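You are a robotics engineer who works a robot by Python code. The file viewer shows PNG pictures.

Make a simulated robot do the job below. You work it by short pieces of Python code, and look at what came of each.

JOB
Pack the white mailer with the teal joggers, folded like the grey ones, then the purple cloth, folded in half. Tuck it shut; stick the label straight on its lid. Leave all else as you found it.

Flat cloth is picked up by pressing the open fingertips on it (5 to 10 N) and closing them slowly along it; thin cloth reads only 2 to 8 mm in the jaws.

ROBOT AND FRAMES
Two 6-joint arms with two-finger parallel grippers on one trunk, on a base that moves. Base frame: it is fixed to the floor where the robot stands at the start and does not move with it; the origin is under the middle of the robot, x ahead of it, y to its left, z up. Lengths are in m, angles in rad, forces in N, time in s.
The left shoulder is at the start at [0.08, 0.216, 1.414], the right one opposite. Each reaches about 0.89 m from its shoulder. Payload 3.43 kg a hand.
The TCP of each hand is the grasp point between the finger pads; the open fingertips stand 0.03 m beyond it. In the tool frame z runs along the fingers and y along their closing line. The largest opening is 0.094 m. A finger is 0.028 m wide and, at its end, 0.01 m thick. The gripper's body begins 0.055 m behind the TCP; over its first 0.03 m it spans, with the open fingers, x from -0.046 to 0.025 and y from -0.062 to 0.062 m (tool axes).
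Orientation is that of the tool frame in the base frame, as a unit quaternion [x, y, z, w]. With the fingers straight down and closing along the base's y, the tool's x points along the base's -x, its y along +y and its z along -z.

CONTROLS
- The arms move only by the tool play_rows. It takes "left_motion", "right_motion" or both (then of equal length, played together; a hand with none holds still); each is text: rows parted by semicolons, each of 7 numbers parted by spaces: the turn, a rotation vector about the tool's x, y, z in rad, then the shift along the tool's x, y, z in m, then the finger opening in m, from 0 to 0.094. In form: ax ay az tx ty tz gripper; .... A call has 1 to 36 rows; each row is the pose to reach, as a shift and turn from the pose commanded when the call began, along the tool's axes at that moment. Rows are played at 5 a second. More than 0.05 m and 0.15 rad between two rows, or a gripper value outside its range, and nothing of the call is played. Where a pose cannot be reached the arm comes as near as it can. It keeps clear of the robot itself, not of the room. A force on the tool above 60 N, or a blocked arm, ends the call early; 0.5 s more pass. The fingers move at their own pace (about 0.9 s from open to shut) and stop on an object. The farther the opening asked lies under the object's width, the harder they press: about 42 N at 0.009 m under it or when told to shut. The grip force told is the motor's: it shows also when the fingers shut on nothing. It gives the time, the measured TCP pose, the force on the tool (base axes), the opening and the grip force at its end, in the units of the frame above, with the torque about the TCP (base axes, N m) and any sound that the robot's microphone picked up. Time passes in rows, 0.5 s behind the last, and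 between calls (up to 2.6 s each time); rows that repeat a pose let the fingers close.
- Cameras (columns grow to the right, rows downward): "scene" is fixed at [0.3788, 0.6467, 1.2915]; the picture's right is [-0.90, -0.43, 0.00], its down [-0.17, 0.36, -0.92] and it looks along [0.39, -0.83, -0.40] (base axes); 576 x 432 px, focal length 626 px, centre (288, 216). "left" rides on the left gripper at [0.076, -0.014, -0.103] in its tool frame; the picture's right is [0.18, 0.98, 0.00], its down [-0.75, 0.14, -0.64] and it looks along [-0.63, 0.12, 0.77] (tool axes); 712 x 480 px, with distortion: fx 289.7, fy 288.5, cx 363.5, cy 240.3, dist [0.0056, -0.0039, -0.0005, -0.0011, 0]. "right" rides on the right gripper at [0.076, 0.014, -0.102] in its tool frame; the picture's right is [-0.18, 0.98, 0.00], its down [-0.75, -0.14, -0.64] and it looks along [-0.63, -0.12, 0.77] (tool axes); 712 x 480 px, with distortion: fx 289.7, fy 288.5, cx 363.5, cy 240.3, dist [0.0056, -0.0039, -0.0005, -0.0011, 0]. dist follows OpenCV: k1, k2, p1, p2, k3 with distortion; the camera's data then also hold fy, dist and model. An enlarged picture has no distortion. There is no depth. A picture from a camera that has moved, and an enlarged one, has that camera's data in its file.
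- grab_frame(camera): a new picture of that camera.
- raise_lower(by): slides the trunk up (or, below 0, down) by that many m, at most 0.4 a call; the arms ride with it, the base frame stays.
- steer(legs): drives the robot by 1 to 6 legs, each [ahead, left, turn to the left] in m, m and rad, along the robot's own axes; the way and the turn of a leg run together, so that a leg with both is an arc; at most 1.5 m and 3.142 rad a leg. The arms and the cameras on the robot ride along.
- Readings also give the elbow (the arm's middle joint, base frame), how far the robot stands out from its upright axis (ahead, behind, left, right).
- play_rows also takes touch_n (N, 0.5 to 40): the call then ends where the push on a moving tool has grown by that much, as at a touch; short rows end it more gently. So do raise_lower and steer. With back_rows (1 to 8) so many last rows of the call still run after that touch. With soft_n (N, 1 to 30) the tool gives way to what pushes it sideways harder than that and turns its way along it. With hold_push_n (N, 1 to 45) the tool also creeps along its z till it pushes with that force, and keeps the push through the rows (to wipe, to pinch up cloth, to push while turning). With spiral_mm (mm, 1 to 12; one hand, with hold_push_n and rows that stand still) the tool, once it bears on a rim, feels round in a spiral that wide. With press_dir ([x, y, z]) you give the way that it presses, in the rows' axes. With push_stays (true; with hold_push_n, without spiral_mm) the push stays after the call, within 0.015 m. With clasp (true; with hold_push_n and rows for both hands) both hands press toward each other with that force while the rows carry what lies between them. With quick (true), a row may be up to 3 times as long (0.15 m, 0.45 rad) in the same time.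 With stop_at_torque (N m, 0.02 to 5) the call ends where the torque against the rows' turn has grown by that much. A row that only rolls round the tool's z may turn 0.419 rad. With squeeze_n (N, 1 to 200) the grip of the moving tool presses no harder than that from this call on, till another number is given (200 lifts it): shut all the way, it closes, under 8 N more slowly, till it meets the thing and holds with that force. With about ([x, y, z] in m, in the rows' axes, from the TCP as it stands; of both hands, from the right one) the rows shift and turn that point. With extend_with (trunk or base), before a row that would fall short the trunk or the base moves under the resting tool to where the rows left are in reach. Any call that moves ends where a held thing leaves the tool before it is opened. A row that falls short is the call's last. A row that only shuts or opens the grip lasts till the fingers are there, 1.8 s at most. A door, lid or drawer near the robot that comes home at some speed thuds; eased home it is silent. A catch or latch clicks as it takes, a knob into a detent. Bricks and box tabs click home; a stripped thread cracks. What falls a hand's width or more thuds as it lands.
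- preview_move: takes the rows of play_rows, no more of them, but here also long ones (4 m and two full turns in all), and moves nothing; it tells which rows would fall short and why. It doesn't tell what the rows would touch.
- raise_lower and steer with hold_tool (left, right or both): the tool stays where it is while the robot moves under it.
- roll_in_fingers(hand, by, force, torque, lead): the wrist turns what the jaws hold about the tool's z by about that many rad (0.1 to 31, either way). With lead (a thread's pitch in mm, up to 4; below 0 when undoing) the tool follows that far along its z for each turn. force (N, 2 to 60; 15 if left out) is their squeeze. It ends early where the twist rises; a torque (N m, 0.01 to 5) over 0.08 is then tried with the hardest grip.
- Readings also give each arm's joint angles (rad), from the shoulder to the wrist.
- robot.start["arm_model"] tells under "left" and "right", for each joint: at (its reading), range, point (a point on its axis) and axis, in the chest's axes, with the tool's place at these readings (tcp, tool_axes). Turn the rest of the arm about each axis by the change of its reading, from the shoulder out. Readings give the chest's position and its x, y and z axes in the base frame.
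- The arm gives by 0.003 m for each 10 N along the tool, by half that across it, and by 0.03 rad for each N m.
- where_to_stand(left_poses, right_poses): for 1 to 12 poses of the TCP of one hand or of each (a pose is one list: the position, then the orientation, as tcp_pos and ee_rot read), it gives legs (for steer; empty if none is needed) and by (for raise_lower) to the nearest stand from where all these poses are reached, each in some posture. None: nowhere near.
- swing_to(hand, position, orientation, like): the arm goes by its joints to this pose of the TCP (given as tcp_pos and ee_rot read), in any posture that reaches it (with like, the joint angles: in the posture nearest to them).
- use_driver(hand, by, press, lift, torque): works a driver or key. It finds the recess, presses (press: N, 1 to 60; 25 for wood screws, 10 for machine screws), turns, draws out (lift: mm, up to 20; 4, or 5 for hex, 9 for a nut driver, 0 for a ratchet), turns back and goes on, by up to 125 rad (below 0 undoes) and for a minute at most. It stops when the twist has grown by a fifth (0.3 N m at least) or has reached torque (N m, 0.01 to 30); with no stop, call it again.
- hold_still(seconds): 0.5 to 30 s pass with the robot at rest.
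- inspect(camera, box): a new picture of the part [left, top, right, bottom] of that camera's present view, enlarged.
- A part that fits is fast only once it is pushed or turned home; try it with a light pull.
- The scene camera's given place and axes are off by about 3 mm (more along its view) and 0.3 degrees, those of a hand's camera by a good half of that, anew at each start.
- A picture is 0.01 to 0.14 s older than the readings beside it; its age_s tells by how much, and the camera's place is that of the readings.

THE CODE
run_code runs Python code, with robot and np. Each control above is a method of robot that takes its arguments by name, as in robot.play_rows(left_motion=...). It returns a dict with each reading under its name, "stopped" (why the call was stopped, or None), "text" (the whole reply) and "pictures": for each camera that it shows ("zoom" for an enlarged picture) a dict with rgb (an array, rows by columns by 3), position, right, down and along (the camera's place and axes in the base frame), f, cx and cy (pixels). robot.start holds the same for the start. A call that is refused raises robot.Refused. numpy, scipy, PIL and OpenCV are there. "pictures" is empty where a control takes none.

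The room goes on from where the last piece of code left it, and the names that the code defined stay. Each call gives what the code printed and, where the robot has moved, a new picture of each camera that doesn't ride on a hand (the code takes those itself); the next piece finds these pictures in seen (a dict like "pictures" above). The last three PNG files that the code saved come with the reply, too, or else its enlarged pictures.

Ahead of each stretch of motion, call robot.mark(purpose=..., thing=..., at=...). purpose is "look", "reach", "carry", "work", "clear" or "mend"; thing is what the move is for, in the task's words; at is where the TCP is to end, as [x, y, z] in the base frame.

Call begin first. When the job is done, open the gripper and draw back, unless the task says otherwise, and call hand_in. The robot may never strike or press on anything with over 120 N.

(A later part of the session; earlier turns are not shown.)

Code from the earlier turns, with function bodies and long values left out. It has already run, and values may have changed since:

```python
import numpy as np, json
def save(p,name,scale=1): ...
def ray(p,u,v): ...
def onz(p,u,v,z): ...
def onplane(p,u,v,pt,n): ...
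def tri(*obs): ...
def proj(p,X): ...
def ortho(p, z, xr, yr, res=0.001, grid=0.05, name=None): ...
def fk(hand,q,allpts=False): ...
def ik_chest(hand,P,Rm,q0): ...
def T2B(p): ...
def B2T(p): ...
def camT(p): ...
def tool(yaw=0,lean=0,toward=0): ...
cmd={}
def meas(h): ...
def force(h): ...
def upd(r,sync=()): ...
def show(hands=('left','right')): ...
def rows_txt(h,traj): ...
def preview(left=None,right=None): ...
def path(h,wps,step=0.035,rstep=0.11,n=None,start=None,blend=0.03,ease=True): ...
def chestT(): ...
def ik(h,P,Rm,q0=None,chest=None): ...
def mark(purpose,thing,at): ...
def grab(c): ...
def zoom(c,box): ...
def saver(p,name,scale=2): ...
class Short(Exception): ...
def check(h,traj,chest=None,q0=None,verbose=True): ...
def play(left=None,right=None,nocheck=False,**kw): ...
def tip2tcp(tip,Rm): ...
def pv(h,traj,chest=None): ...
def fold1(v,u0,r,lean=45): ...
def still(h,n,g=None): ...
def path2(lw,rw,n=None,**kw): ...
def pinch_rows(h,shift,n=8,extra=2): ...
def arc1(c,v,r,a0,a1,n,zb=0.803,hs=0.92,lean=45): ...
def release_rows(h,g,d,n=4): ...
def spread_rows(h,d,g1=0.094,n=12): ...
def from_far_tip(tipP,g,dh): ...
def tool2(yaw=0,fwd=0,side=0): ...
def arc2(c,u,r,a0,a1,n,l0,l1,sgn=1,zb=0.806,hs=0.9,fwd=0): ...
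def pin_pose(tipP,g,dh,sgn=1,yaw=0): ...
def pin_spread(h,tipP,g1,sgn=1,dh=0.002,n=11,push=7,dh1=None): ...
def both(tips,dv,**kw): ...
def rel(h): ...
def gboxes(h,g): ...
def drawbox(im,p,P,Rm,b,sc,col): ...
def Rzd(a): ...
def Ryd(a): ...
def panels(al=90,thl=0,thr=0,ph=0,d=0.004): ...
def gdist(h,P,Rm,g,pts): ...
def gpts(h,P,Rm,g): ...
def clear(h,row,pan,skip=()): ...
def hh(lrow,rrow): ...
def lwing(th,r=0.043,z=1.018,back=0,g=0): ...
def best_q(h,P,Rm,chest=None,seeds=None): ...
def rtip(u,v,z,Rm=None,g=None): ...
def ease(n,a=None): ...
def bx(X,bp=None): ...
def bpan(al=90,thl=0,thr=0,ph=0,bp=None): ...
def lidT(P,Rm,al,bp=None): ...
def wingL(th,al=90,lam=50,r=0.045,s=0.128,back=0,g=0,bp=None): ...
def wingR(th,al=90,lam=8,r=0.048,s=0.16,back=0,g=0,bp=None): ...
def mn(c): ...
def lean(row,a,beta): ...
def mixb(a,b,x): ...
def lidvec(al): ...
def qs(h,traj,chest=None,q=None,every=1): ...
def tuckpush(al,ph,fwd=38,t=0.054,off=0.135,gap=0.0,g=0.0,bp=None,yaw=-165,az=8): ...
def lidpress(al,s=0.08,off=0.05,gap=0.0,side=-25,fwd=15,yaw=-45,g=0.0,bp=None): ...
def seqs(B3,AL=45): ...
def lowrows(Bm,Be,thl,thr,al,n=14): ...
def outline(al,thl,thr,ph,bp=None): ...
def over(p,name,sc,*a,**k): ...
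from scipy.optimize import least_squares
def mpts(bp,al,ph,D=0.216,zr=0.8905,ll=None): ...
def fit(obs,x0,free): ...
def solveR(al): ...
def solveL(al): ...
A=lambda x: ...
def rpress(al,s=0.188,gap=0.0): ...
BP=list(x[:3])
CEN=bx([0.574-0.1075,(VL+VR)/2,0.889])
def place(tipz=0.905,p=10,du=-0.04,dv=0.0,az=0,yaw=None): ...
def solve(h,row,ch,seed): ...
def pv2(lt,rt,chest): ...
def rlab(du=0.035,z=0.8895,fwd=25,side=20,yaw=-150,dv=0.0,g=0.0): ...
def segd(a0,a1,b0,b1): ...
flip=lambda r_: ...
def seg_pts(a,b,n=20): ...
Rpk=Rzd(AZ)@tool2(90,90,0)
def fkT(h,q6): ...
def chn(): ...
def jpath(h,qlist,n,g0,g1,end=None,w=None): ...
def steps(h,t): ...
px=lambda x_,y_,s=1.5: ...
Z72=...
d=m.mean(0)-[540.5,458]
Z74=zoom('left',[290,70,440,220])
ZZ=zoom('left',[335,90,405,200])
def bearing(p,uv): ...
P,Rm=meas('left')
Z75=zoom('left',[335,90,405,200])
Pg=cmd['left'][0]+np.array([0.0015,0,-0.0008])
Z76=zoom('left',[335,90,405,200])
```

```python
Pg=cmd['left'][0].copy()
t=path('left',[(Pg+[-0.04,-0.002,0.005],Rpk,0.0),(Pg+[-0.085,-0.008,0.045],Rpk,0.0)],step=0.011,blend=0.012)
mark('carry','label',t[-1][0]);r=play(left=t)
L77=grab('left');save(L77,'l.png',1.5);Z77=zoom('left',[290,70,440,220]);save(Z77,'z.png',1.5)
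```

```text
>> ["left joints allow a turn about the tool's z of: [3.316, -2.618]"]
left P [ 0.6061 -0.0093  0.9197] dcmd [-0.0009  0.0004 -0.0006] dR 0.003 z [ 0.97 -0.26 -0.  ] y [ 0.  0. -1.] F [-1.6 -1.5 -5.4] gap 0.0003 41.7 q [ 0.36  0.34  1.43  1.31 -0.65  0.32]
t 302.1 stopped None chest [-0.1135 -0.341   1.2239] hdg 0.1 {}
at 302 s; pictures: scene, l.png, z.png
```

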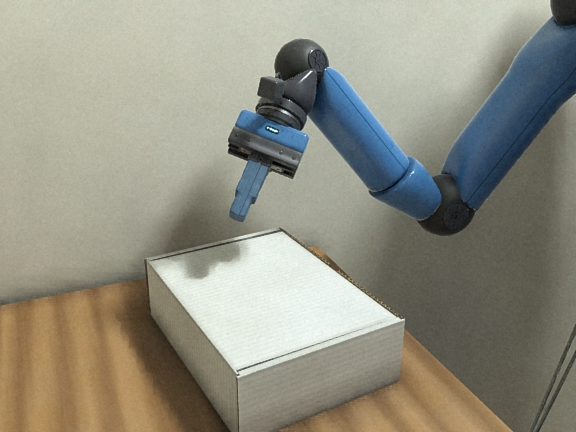

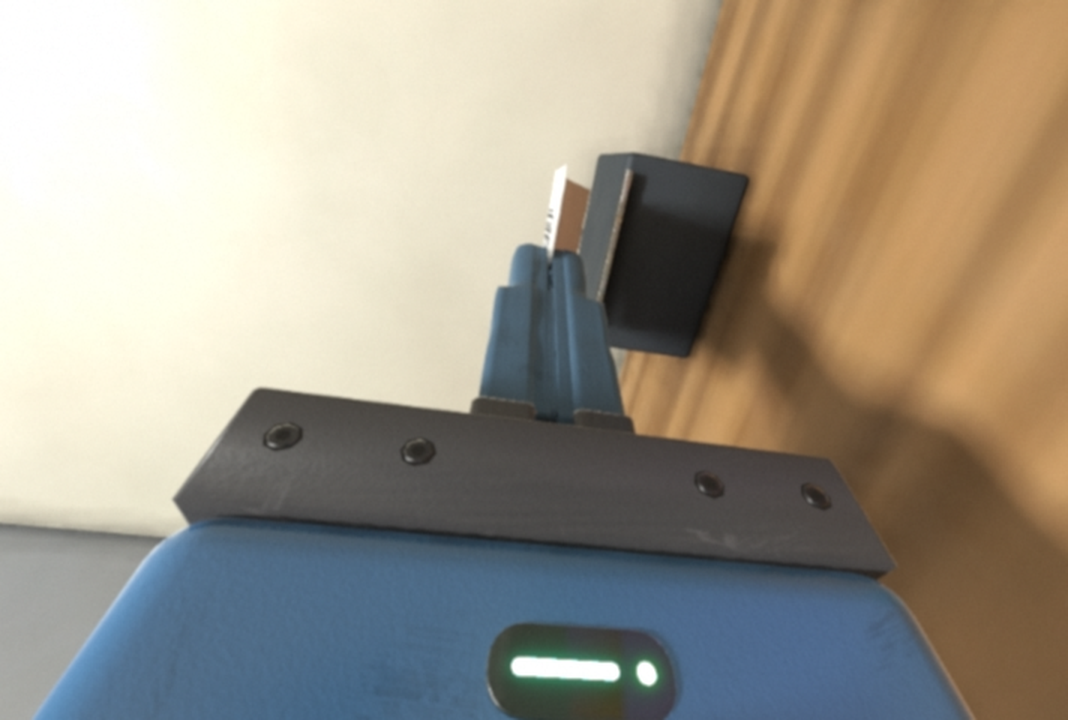

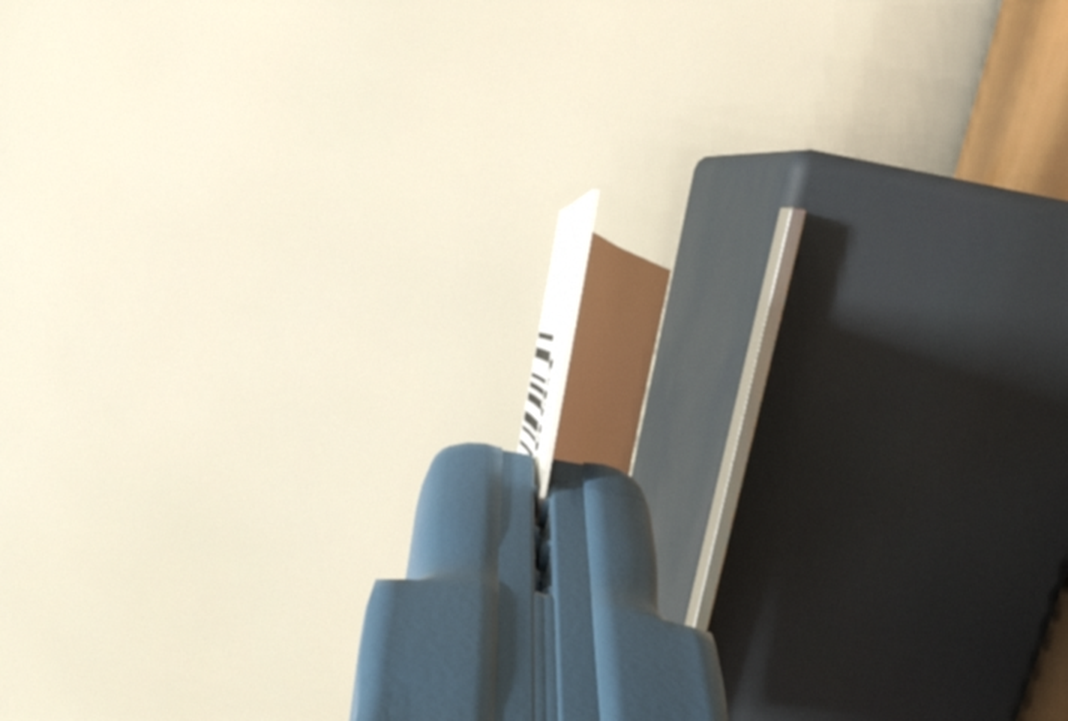

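```python
P,Rm=meas('left')
def ray_tool(p,uv):
    c=np.array(p['position']);X=onplane(p,*uv,P+0.05*Rm[:,2],Rm[:,2]);return (c-P)@Rm,((X-c)@Rm)/np.linalg.norm(X-c)
c,dNR=ray_tool(Z77,px(599+d[0],189+d[1]));_,dFR=ray_tool(Z77,px(669+d[0],270+d[1]))
def res(y):
    ps,t1,t2=y;a=np.array([-np.sin(ps),0,np.cos(ps)]);b=np.array([np.cos(ps),0,np.sin(ps)])
    NR=c+t1*dNR;FR=c+t2*dFR;E=np.array([0.014,0,0.0205])
    return [(NR-E)@a*1000,(FR-NR)@b*1000,(np.linalg.norm(FR-NR)-0.1105)*1000]
s_=least_squares(res,[0.35,0.13,0.24]);ps,t1,t2=s_.x;NRt=c+t1*dNR;FRt=c+t2*dFR
print('label yaw in hand',np.degrees(ps),'NR',NRt.round(4),'FR',FRt.round(4))
mark('carry','label',CEN+[-0.06,0,0.06])
r=robot.raise_lower(by=0.15);upd(r,('left','right'));show()
```

```text
label yaw in hand 20.307413058464874 NR [ 0.0405 -0.0002  0.0303] FR [0.0032 0.0252 0.1312]
left P [ 0.6058 -0.0091  1.0688] dcmd [0. 0. 0.] dR 0.000 z [ 0.97 -0.26 -0.  ] y [ 0.  0. -1.] F [-2.4 -0.5 -5.2] gap 0.0003 41.6 q [ 0.36  0.34  1.43  1.31 -0.65  0.32]
right P [ 0.4985 -0.5587  1.1448] dcmd [0. 0. 0.] dR 0.000 z [ 0.57  0.44 -0.69] y [ 0.8  -0.51  0.33] F [-0.1 -2.4  1.8] gap 0.0 23.0 q [ 0.23  0.46  2.    0.61 -1.81  2.13]
t 304.5 stopped None chest [-0.1132 -0.341   1.3729] hdg 0.1 {}
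at 305 s; pictures: scene
```

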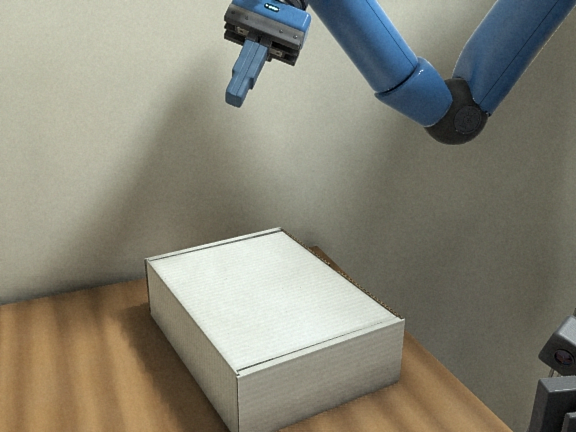

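```python
PS=20.3;Nt=NRt-0.038*np.array([np.cos(np.radians(PS)),0,np.sin(np.radians(PS))]);print(Nt)
def lab(h=0.06,p=0,du=-0.056,dv=0.0,dyaw=0.0,g=0.0):
    b=BP[2];Rm=Rzd(b+dyaw)@Ryd(p)@Rzd(-PS)@tool2(90,90,0);N=CEN+Rzd(b)@np.array([du,dv,h])
    return (N-Rm@Nt,Rm,g)
def dab(du,h=0.0,dv=0.0,fwd=12,az=12,g=0.036):
    Rm=Rzd(BP[2]+az)@tool2(-180,fwd,0);c=CEN+Rzd(BP[2])@np.array([du,dv,h])
    low=0.03*Rm[:,2]-0.012*Rm[:,0];return (c-low,Rm,g)
ch=chn()
for fw in(0,6,12,20):
  for az in(12,20):
    s=''
    for row in(dab(0.045,0.09,fwd=fw,az=az),dab(0.045,fwd=fw,az=az),dab(-0.045,0.01,fwd=fw,az=az)):
        e,q,el=solve('right',row,ch,[0.1,0.4,1.4,0.2,-1.6,2.7]);s+=' | %.3f %s'%(e,q[3:].round(2))
    print(fw,az,s)
hov=lab(0.055,4)
e,qh,el=solve('left',hov,ch,[-0.9,0.3,1.1,1.5,0.7,0.2]);print(e,qh.round(2),el.round(2))
e,q_,el=solve('left',lab(0.012,12),ch,[-0.9,0.3,1.1,1.5,0.7,0.2]);print(e,q_.round(2),el.round(2),clear('left',lab(0.0135,12),bpan(0,90,90,90),skip=('wl','wr')))
tl=jpath('left',[qh],26,0,0,end=hov);print(steps('left',tl))
for r_ in tl[::2]: print(r_[0].round(3),'z',r_[1][:,2].round(2),'y',r_[1][:,1].round(2),mn(clear('left',r_,bpan(0,90,90,90))))
```

```text
[ 0.0049 -0.0002  0.0171]
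0 12  | 0.000 [-0.   -1.94  2.91] | 0.000 [-0.   -1.69  2.91] | 0.000 [-0.   -1.93  2.91]
0 20  | 0.000 [-0.   -1.94  2.77] | 0.000 [-0.   -1.69  2.77] | 0.000 [-0.   -1.93  2.77]
6 12  | 0.000 [ 0.03 -1.9   2.91] | 0.000 [ 0.03 -1.66  2.9 ] | 0.000 [ 0.03 -1.86  2.9 ]
6 20  | 0.000 [ 0.04 -1.91  2.77] | 0.000 [ 0.04 -1.66  2.76] | 0.000 [ 0.04 -1.86  2.77]
12 12  | 0.000 [ 0.05 -1.85  2.91] | 0.000 [ 0.05 -1.61  2.9 ] | 0.000 [ 0.05 -1.78  2.9 ]
12 20  | 0.000 [ 0.08 -1.86  2.77] | 0.000 [ 0.08 -1.61  2.75] | 0.000 [ 0.09 -1.79  2.76]
20 12  | 0.000 [ 0.09 -1.76  2.91] | 0.000 [ 0.09 -1.51  2.88] | 0.000 [ 0.1  -1.66  2.89]
20 20  | 0.000 [ 0.14 -1.77  2.77] | 0.000 [ 0.14 -1.52  2.73] | 0.000 [ 0.15 -1.68  2.74]
4.263590843199642e-12 [-0.92  0.2   1.28  1.56  0.68  0.09] [ 0.03 -0.21  1.03]
7.556299367842678e-16 [-0.91  0.22  1.21  1.7   0.66  0.06] [ 0.04 -0.22  1.03] {'lid': (-0.002, 'f+'), 'tuck': (0.005, 'f+'), 'rim': (0.007, 'f+'), 'wall': 0.171}
(np.float64(0.026), np.float64(0.016))
[ 0.608 -0.015  1.068] z [ 0.97 -0.26  0.  ] y [ 0.  0. -1.] (0.319, 'rim', 'cam')
[ 0.618 -0.059  1.064] z [ 0.96 -0.26  0.02] y [ 0.02 -0.02 -1.  ] (0.281, 'rim', 'cam')
[ 0.624 -0.109  1.059] z [ 0.96 -0.27  0.04] y [ 0.03 -0.03 -1.  ] (0.239, 'rim', 'cam')
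[ 0.625 -0.159  1.052] z [ 0.96 -0.27  0.05] y [ 0.04 -0.05 -1.  ] (0.201, 'rim', 'cam')
[ 0.621 -0.207  1.043] z [ 0.96 -0.26  0.06] y [ 0.04 -0.07 -1.  ] (0.165, 'rim', 'rail')
[ 0.612 -0.255  1.034] z [ 0.96 -0.26  0.06] y [ 0.04 -0.08 -1.  ] (0.124, 'rim', 'rail')
[ 0.597 -0.3    1.023] z [ 0.96 -0.26  0.05] y [ 0.03 -0.08 -1.  ] (0.09, 'rim', 'rail')
[ 0.578 -0.344  1.012] z [ 0.97 -0.26  0.04] y [ 0.02 -0.08 -1.  ] (0.067, 'lid', 'rail')
[ 0.554 -0.384  0.999] z [ 0.97 -0.25  0.02] y [ 0.   -0.08 -1.  ] (0.053, 'lid', 'rail')
[ 0.526 -0.421  0.986] z [ 0.97 -0.25  0.  ] y [-0.01 -0.07 -1.  ] (0.04, 'lid', 'rail')
[ 0.494 -0.453  0.972] z [ 0.97 -0.24 -0.02] y [-0.03 -0.06 -1.  ] (0.028, 'lid', 'rail')
[ 0.459 -0.482  0.959] z [ 0.97 -0.24 -0.04] y [-0.05 -0.04 -1.  ] (0.016, 'lid', 'rail')
[ 0.426 -0.503  0.947] z [ 0.97 -0.23 -0.06] y [-0.07 -0.01 -1.  ] (0.008, 'rim', 'rail')
at 305 s; pictures: none, as the robot has not moved
```

```python
hov=lab(0.07,4);e,qh,el=solve('left',hov,ch,[-0.9,0.3,1.1,1.5,0.7,0.2])
tl=jpath('left',[qh],24,0,0,end=hov)
rdy=dab(0.05,0.10,fwd=8,az=14)
tr_=path('right',[rdy],n=24)
def labpts(row):
    ps=np.radians(PS);a=np.array([-np.sin(ps),0,np.cos(ps)]);b=np.array([np.cos(ps),0,np.sin(ps)])
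    return row[0]+np.array([Nt+a*s+b*w+[0,0.025*(s/0.108)**2,0] for s in np.linspace(0,0.108,10) for w in np.linspace(-0.038,0.038,7)])@row[1].T
print('hands',min(hh(a,b) for a,b in zip(tl,tr_)),'label-right',min(min(gdist('right',*b,labpts(a)).values()) for a,b in zip(tl,tr_)),'label low',min(labpts(a)[:,2].min() for a in tl),min(mn(clear('left',a,bpan(0,90,90,90))) for a in tl))
check('right',tr_);print(steps('left',tl),steps('right',tr_))
txt=robot.preview_move(left_motion=rows_txt('left',tl),right_motion=rows_txt('right',tr_))['text'];print(txt)
txt2=robot.preview_move(left_motion=rows_txt('left',tl+[lab(0.04,8),lab(0.016,10),lab(0.016,10,du=-0.085,dv=0.01)]),right_motion=rows_txt('right',tr_+[dab(0.045,0.05,fwd=5,az=14),dab(0.045,0.0,fwd=3,az=14),dab(0.045,0.0,fwd=3,az=14)]))['text'];print(txt2)
```

```text
hands 0.022 label-right 0.017711012197724627 label low 0.926526308771429 (0.022, 'rim', 'rail')
right n 24 err 0.0000 margins [1.65 1.48 0.58 2.26 0.1  0.12] maxdq 0.05 elbow [ 0.16 -0.6   1.06] [ 0.22 -0.53  1.11]
(np.float64(0.028), np.float64(0.021)) (np.float64(0.007), np.float64(0.045))
every row is in reach
every row is in reach
at 305 s; pictures: scene
```

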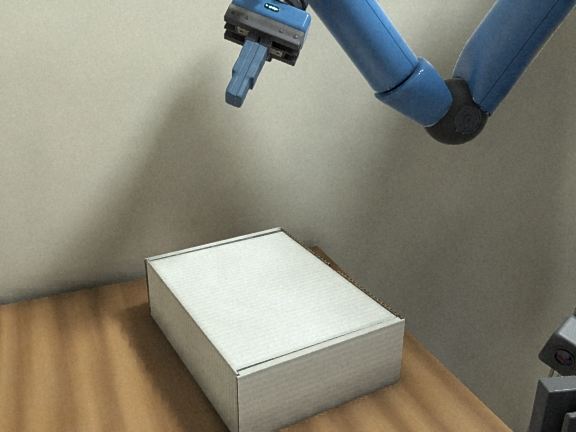

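```python
rdy=dab(0.055,0.115,fwd=12,az=14);tr_=path('right',[rdy],n=24)
print('hands',min(hh(a,b) for a,b in zip(tl,tr_)))
mark('carry','label',hov[0]);r=play(left=tl,right=tr_,nocheck=True)
S78=grab('scene');R78=grab('right');L78=grab('left');save(S78,'s.png',2);save(R78,'r.png',1.5);save(L78,'l.png',1.5)
```

```text
hands 0.033
>> ["left joints allow a turn about the tool's z of: [2.967, -2.967]", "right joints allow a turn about the tool's z of: [0.0, -5.76]"]
left P [ 0.4219 -0.5076  0.9623] dcmd [ 0.0008 -0.0015  0.0025] dR 0.005 z [ 0.97 -0.23 -0.07] y [-0.07 -0.01 -1.  ] F [-1.7 -0.8 -4.4] gap 0.0003 42.0 q [-0.92  0.2   1.34  1.63  0.68  0.01]
right P [ 0.552  -0.4998  1.0372] dcmd [ 0.0001 -0.0002  0.0014] dR 0.005 z [ 0.19  0.08 -0.98] y [ 0.36 -0.93 -0.  ] F [1.1 0.2 0.2] gap 0.035 0.1 q [-0.07  0.66  1.43  0.07 -1.89  2.88]
t 309.8 stopped None chest [-0.1135 -0.3409  1.3729] hdg 0.1 {}
at 310 s; pictures: scene, s.png, r.png, l.png
```

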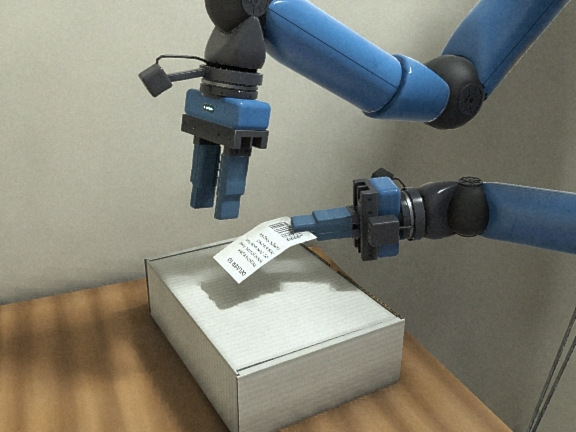

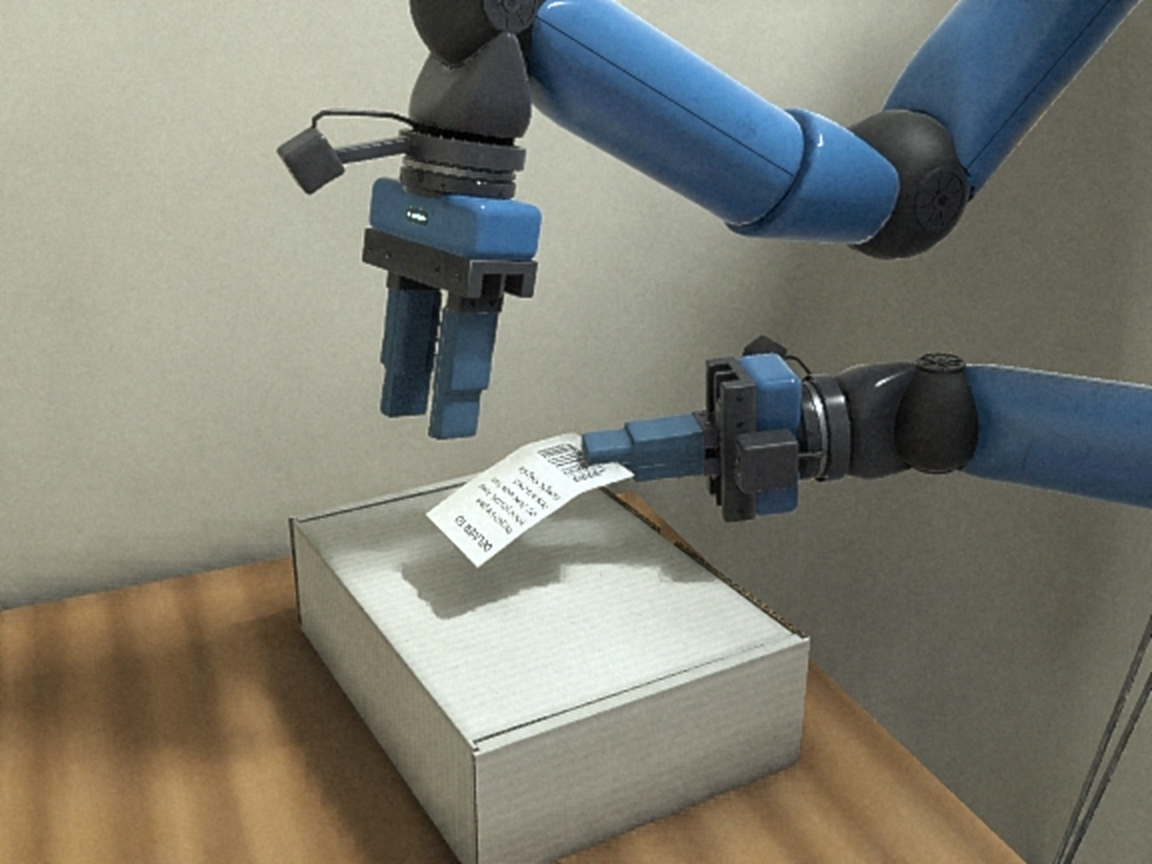

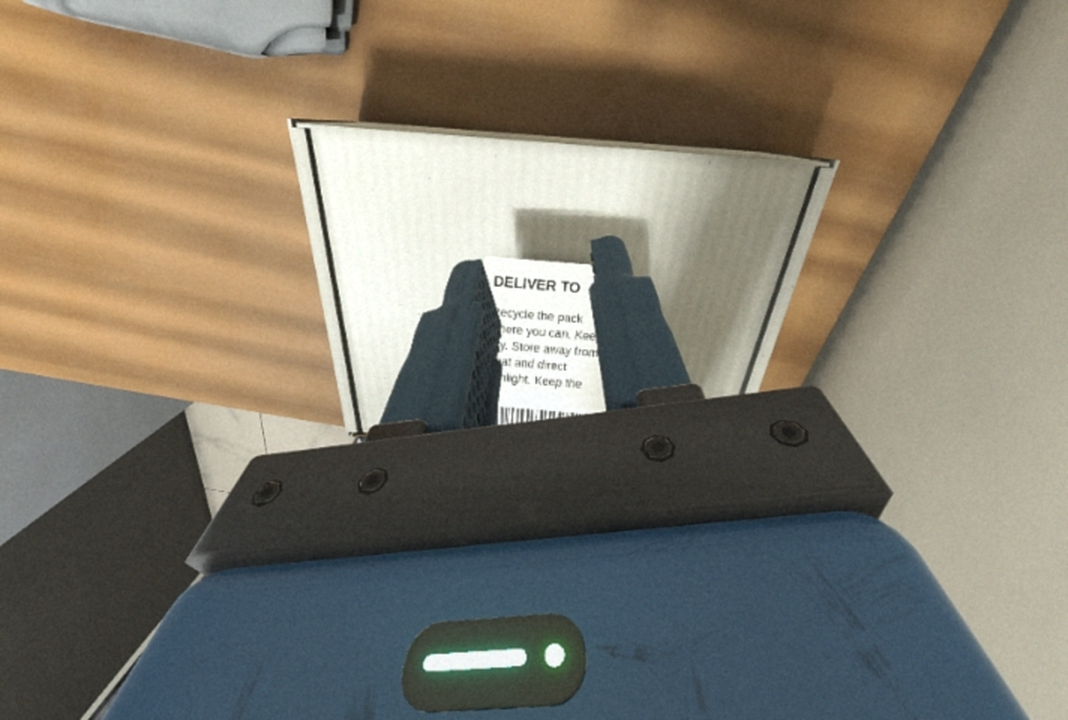

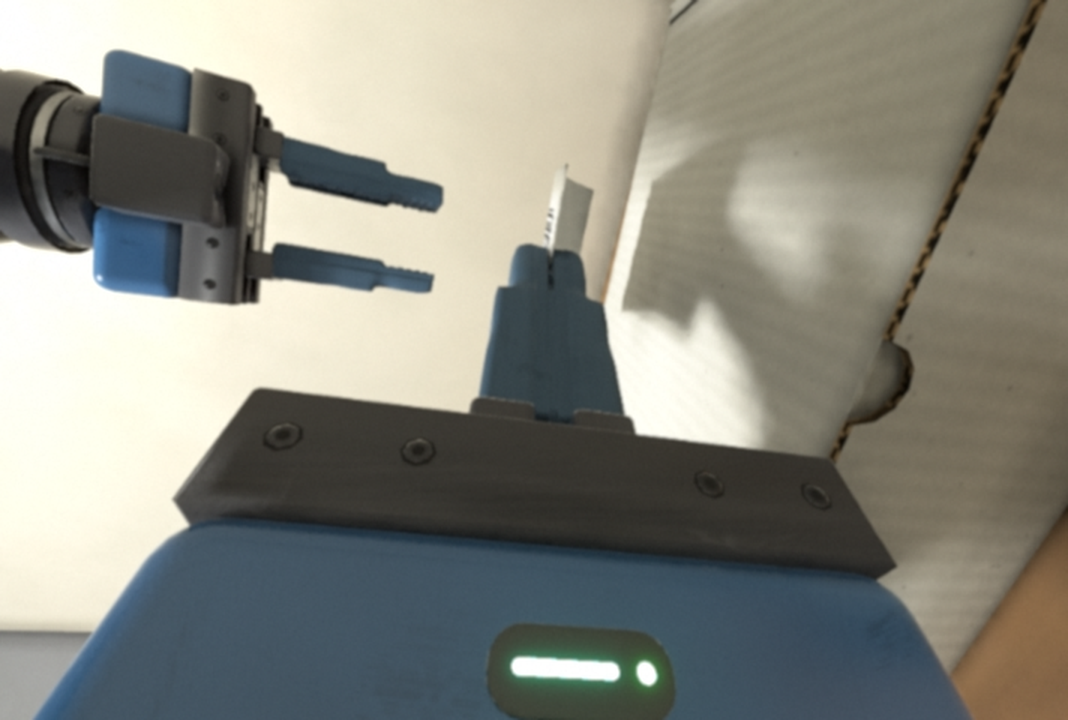

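```python
ZR78=zoom('right',[300,150,430,290]);ZS78=zoom('scene',[200,200,330,297]);save(ZR78,'zr.png',1.5);save(ZS78,'zs.png',1.5)
ortho(R78,0.8885,(0.34,0.66),(-0.70,-0.32),0.0005,0.02,'or.png')
a=onz(R78,*px(288,119),0.8887);b=onz(R78,*px(840,161),0.8887);c=onz(R78,*px(346,435),0.8887);print(a,b,c,np.degrees(np.arctan2(*(a-b)[[1,0]]))-90,np.degrees(np.arctan2(*(a-c)[[1,0]])))
```

```text
[ 0.5828 -0.3462  0.8887] [ 0.6197 -0.6431  0.8887] [ 0.3691 -0.3715  0.8887] 7.077589690704102 6.74358210998261
at 310 s; pictures: zr.png, zs.png, or.png
```

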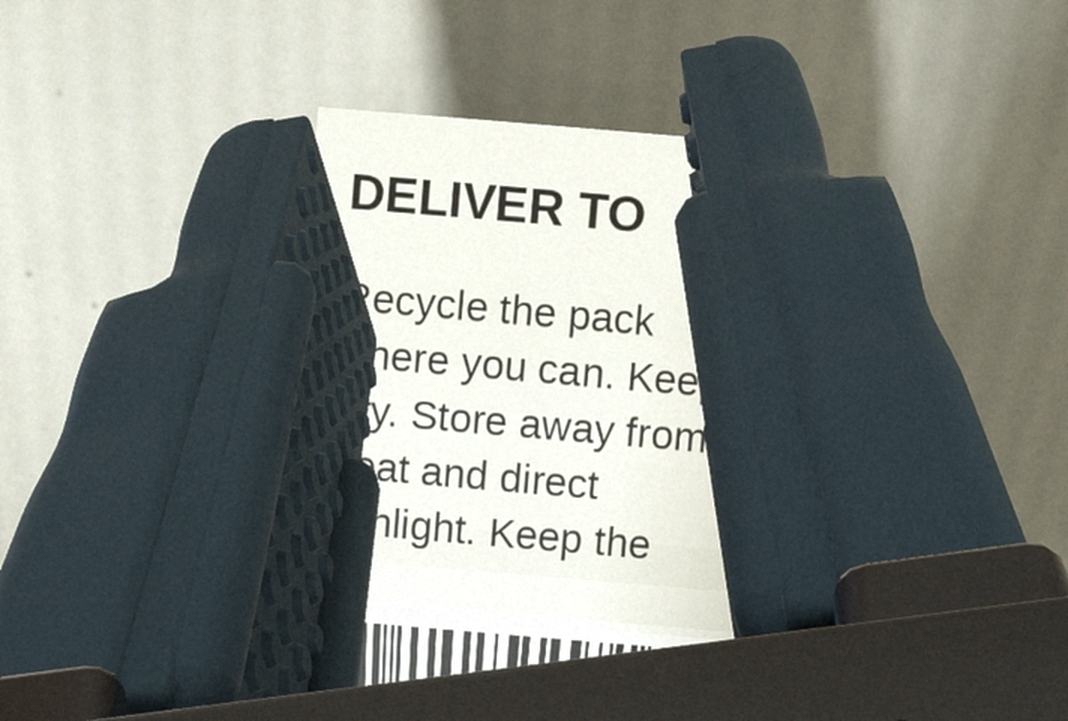

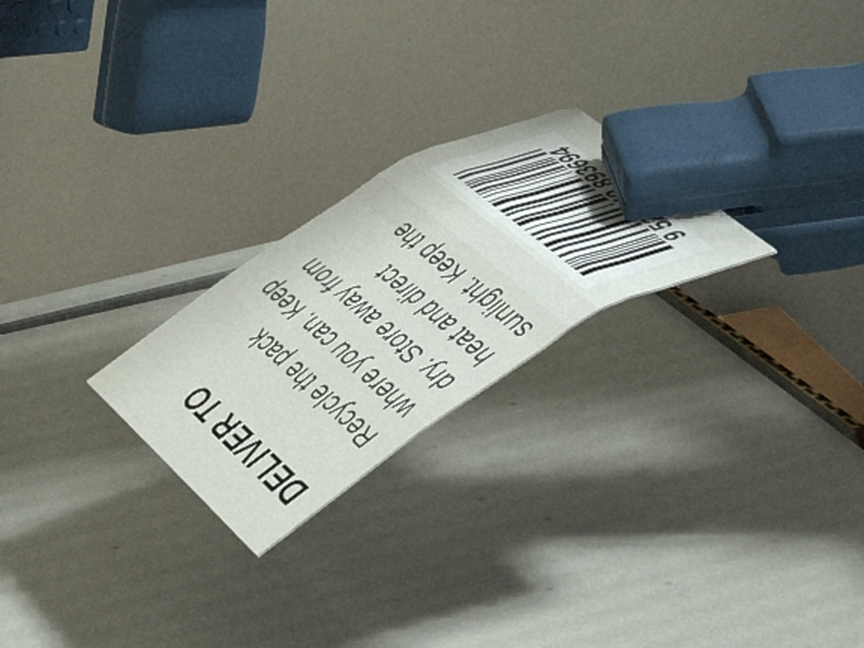

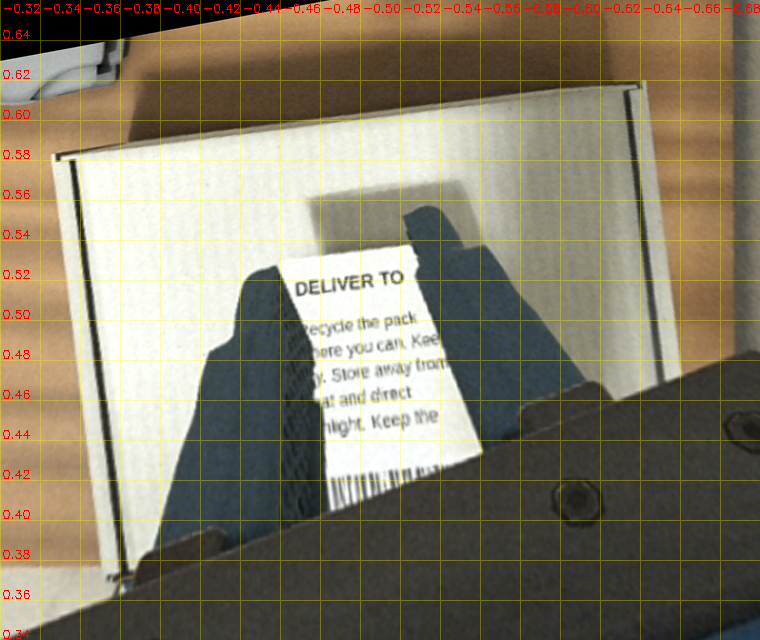

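```python
FLc,rs=tri((ZR78,*px(318,107)),(ZS78,*px(259,556)));print('far left',FLc,rs)
a=onz(ZR78,*px(318,107),FLc[2]);b=onz(ZR78,*px(684,135),FLc[2]);print('far edge heading (right cam)',np.degrees(np.arctan2(*(a-b)[[1,0]]))-90)
a2=onz(ZS78,*px(259,556),FLc[2]);b2=onz(ZS78,*px(86,381),FLc[2]);print('far edge (scene)',np.degrees(np.arctan2(*(a2-b2)[[1,0]]))-90,np.linalg.norm(a2-b2))
P,Rm=meas('left');zN=(P+Rm@Nt)[2]
a3=onz(ZS78,*px(777,251),zN);b3=onz(ZS78,*px(581,109),zN);print('near edge (scene)',np.degrees(np.arctan2(*(a3-b3)[[1,0]]))-90,np.linalg.norm(a3-b3),a3,b3)
dd=(a2+b2-a3-b3)/2;print('axis (scene)',np.degrees(np.arctan2(dd[1],dd[0])),np.linalg.norm(dd))
print('in lid frame: far mid',(Rzd(-BP[2])@((a2+b2)/2-CEN)).round(4),'near mid',(Rzd(-BP[2])@((a3+b3)/2-CEN)).round(4),'far left by right cam',(Rzd(-BP[2])@(a-CEN)).round(4))
A_=onz(S78,*px(476,753,2),0.8887);B_=onz(S78,*px(289,518,2),0.8887);C_=onz(S78,*px(809,639,2),0.8887);print('box by scene',np.degrees(np.arctan2(*(A_-B_)[[1,0]]))-90,np.degrees(np.arctan2(*(A_-C_)[[1,0]])),BP)
```

```text
far left [ 0.5391 -0.4646  0.9257] [0.0013, 0.0013]
far edge heading (right cam) 7.067356770028638
far edge (scene) 6.575604458001948 0.07769660688219548
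near edge (scene) 6.019637266175678 0.0753046847903522 [ 0.4321 -0.4754  0.9615] [ 0.44   -0.5503  0.9615]
axis (scene) 4.978777310632958 0.1123099950213846
in lid frame: far mid [ 0.0501 -0.0015  0.0367] near mid [-0.0563  0.0019  0.0725] far left by right cam [0.0531 0.0372 0.0367]
box by scene 7.197605563500531 6.598631144883797 [np.float64(0.580275517426268), np.float64(-0.3572574437918543), np.float64(6.857550090855352)]
at 310 s; pictures: none, as the robot has not moved
```

```python
tl=path('left',[lab(0.034,5,du=-0.0545),lab(0.017,8,du=-0.0565)],n=10,blend=0.006)
tr_=path('right',[dab(0.04,0.014,fwd=3,az=14)],n=10)
print(min(hh(a,b) for a,b in zip(tl,tr_)),clear('left',tl[-1],bpan(0,90,90,90),skip=('wl','wr')),gdist('left',*tl[-1],np.array([bx([0.3587,v_,z_]) for v_ in np.linspace(-0.66,-0.37,60) for z_ in np.linspace(0.8,0.889,20)])))
txt=robot.preview_move(left_motion=rows_txt('left',tl),right_motion=rows_txt('right',tr_))['text'];print(txt)
if 'short' not in txt:
    mark('carry','label',tl[-1][0]);r=play(left=tl,right=tr_)
    S79=grab('scene');R79=grab('right');L79=grab('left');ZS79=zoom('scene',[200,235,330,332]);save(ZS79,'zs.png',1.5);save(R79,'r.png',1.5);save(L79,'l.png',1.5)
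```

```text
0.068 {'lid': (-0.0, 'f+'), 'tuck': (0.006, 'f+'), 'rim': (0.007, 'f+'), 'wall': 0.171} {'f+tip': np.float64(0.03921585543068452), 'f+': np.float64(0.0077796401626761096), 'f-tip': np.float64(0.04374329800568163), 'f-': np.float64(0.023779640162676106), 'rail': np.float64(0.01063780480904741), 'body': np.float64(0.028564787656859224), 'motor': np.float64(0.009918748149516996), 'flange': np.float64(0.061306982029197855), 'cam': np.float64(0.08148842665061011), 'ball': np.float64(0.11551889828665408)}
every row is in reach
>> ["left joints allow a turn about the tool's z of: [3.142, -2.793]", "right joints allow a turn about the tool's z of: [0.0, -5.76]"]
left P [ 0.4225 -0.5077  0.9097] dcmd [ 0.0019 -0.0016  0.0019] dR 0.005 z [ 0.96 -0.23 -0.13] y [-0.14 -0.02 -0.99] F [-2.6  0.1 -5.3] gap 0.0003 41.3 q [-0.92  0.23  1.17  1.56  0.67  0.17]
right P [ 0.5417 -0.5001  0.9345] dcmd [ 0.0001 -0.0005  0.0009] dR 0.001 z [ 0.05  0.02 -1.  ] y [ 0.36 -0.93  0.  ] F [ 1.  -0.8  0.8] gap 0.035 0.0 q [-0.09  0.65  1.14  0.02 -1.74  2.87]
t 312.4 stopped None chest [-0.1134 -0.3411  1.3729] hdg 0.1 {}
at 312 s; pictures: scene, zs.png, r.png, l.png
```

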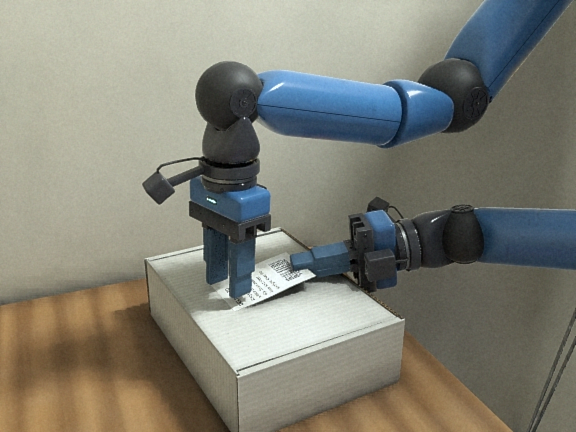

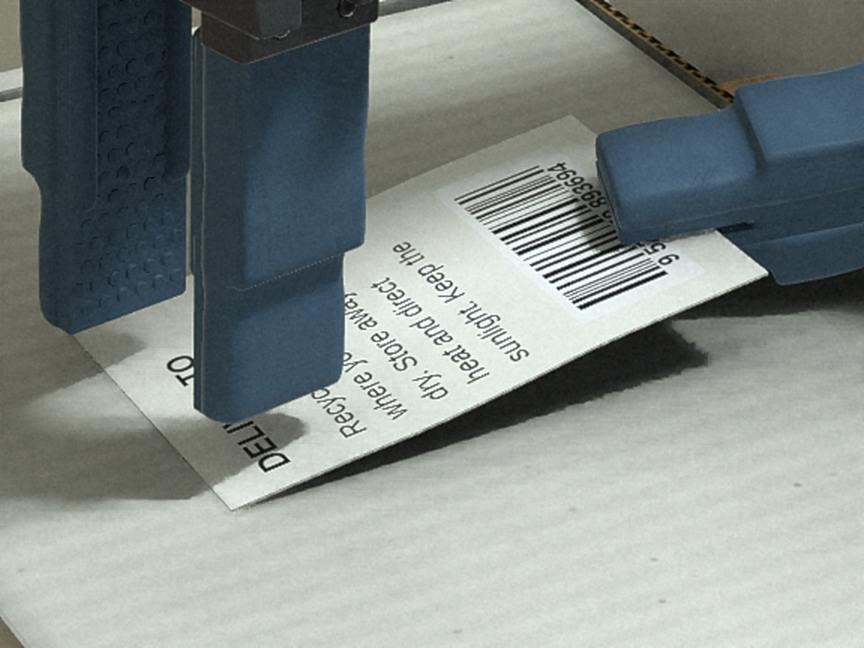

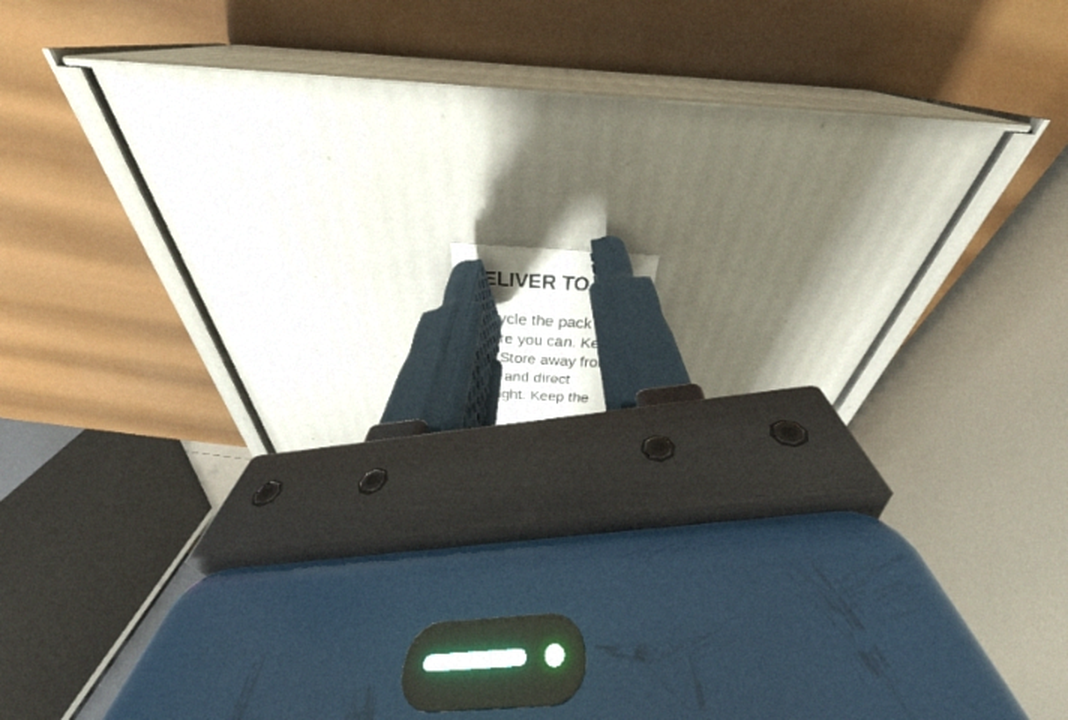

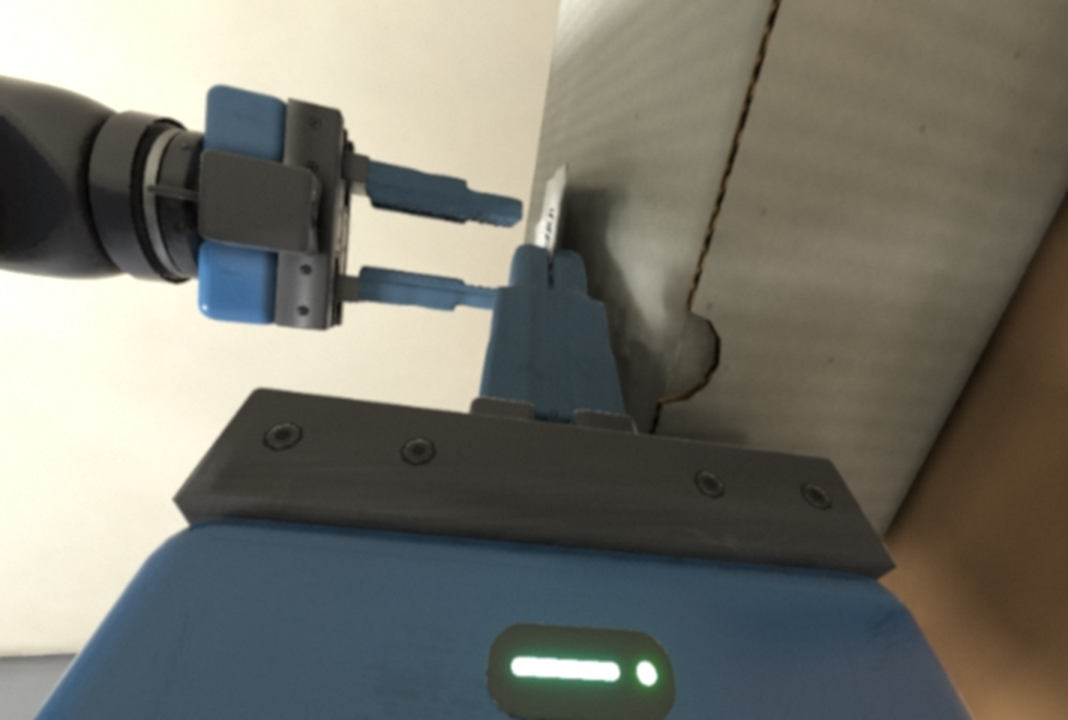

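```python
hd=lambda p,a,b,z,s=1.5:np.degrees(np.arctan2(*(onz(p,*px(*a,s),z)-onz(p,*px(*b,s),z))[[1,0]]))-90
h1=hd(R79,(451,243),(659,256),0.891);h2=hd(R79,(64,63),(1030,131),0.891);print(h1,h2,(Rzd(-BP[2])@((onz(R79,*px(451,243),0.891)+onz(R79,*px(659,256),0.891))/2-CEN)).round(4))
if abs(h1-h2)<1.2:
    f0=force('right').copy()
    p1=dab(0.040,0.003,fwd=2,az=14)
    mark('work','label',dab(0.040,0.0,fwd=2,az=14)[0])
    r=play(right=path('right',[p1],n=3)+[p1]*5,hold_push_n=6,push_stays=True)
    print(force('right')-f0,'tip z',(meas('right')[0]+0.03*meas('right')[1][:,2])[2])
    ZS80=zoom('scene',[200,235,330,332]);save(ZS80,'zs.png',1.5);Z80=zoom('scene',[300,260,440,365]);save(Z80,'z.png',1.5)
```

```text
6.940273825190147 7.075010925217924 [ 0.0602 -0.0008  0.002 ]
>> ['left_mean force: [-0.51, -0.83, -5.85]', 'right_mean force: [0.97, 0.65, 6.36]', 'right_still pressing with: 6', "right joints allow a turn about the tool's z of: [0.0, -5.76]"]
right P [ 0.5429 -0.4995  0.9204] dcmd [0. 0. 0.] dR 0.000 z [ 0.04  0.01 -1.  ] y [ 0.36 -0.93  0.  ] F [ 1.  -0.6  7.3] gap 0.035 0.2 q [-0.09  0.66  1.07  0.01 -1.7   2.87]
t 314.1 stopped None chest [-0.1138 -0.3409  1.3729] hdg 0.1 {}
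[0.0074 0.1412 6.5   ] tip z 0.8904213666663998
at 314 s; pictures: scene, zs.png, z.png
```

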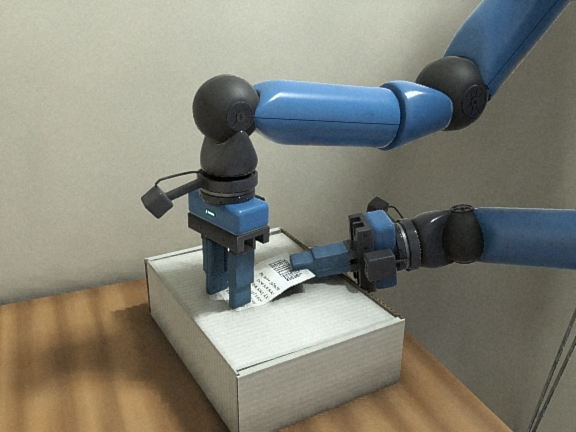

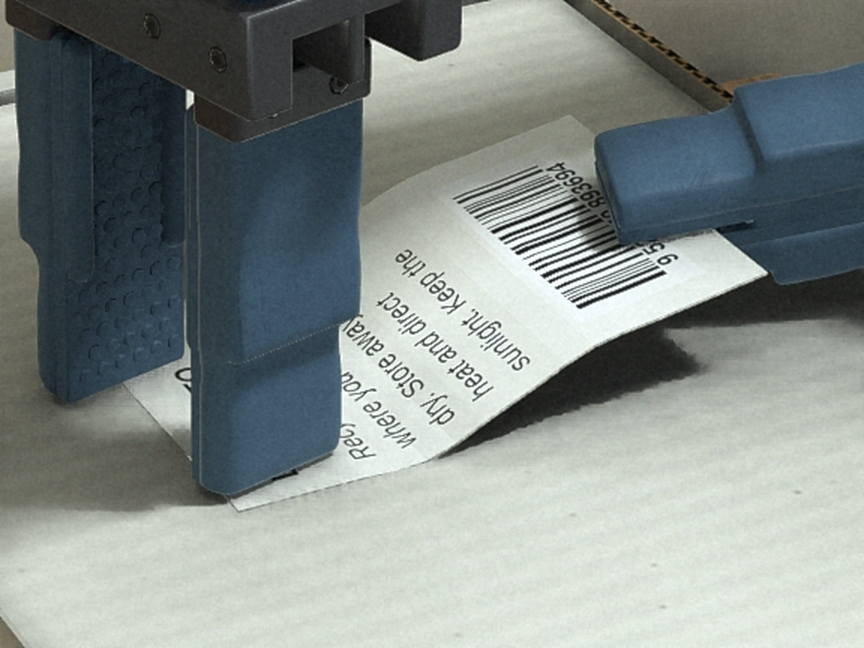

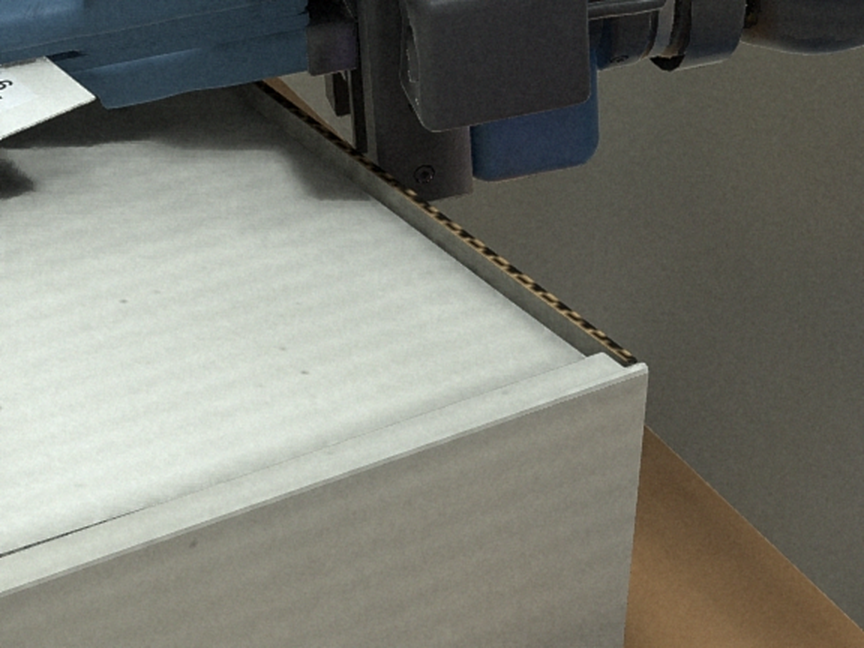

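```python
o1=lab(0.0205,8,du=-0.0565,g=0.012);o2=lab(0.0205,8,du=-0.088,dv=0.008,g=0.012)
tl=[o1,o1]+path('left',[o2],start=o1,n=5)
txt=robot.preview_move(left_motion=rows_txt('left',tl))['text'];print(txt)
if 'short' not in txt:
    mark('clear','label',o2[0]);r=play(left=tl);show()
    ZS81=zoom('scene',[200,235,330,332]);save(ZS81,'zs.png',1.5);Z81=zoom('scene',[300,260,440,365]);save(Z81,'z.png',1.5);L81=grab('left');save(L81,'l.png',1.5)
```

```text
every row is in reach
>> ['right_still pressing with: 6', "left joints allow a turn about the tool's z of: [3.142, -2.793]"]
left P [ 0.3905 -0.5036  0.9136] dcmd [ 0.002  -0.0017  0.0023] dR 0.005 z [ 0.96 -0.23 -0.13] y [-0.14 -0.02 -0.99] F [-2.3  0.3 -3.9] gap 0.0123 0.1 q [-0.97  0.16  1.27  1.61  0.73  0.11]
t 316.6 stopped None chest [-0.1147 -0.3409  1.3729] hdg 0.1 {}
left P [ 0.3905 -0.5036  0.9136] dcmd [ 0.002  -0.0017  0.0023] dR 0.005 z [ 0.96 -0.23 -0.13] y [-0.14 -0.02 -0.99] F [-2.3  0.3 -3.9] gap 0.0123 0.1 q [-0.97  0.16  1.27  1.61  0.73  0.11]
right P [ 0.5424 -0.4994  0.9199] dcmd [-0.0005  0.0001 -0.0005] dR 0.003 z [ 0.03  0.01 -1.  ] y [ 0.36 -0.93  0.  ] F [-0.3  0.3  6.3] gap 0.035 0.1 q [-0.09  0.66  1.07  0.01 -1.7   2.87]
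t 316.6 stopped None chest [-0.1147 -0.3409  1.3729] hdg 0.1 {}
at 317 s; pictures: scene, zs.png, z.png, l.png
```

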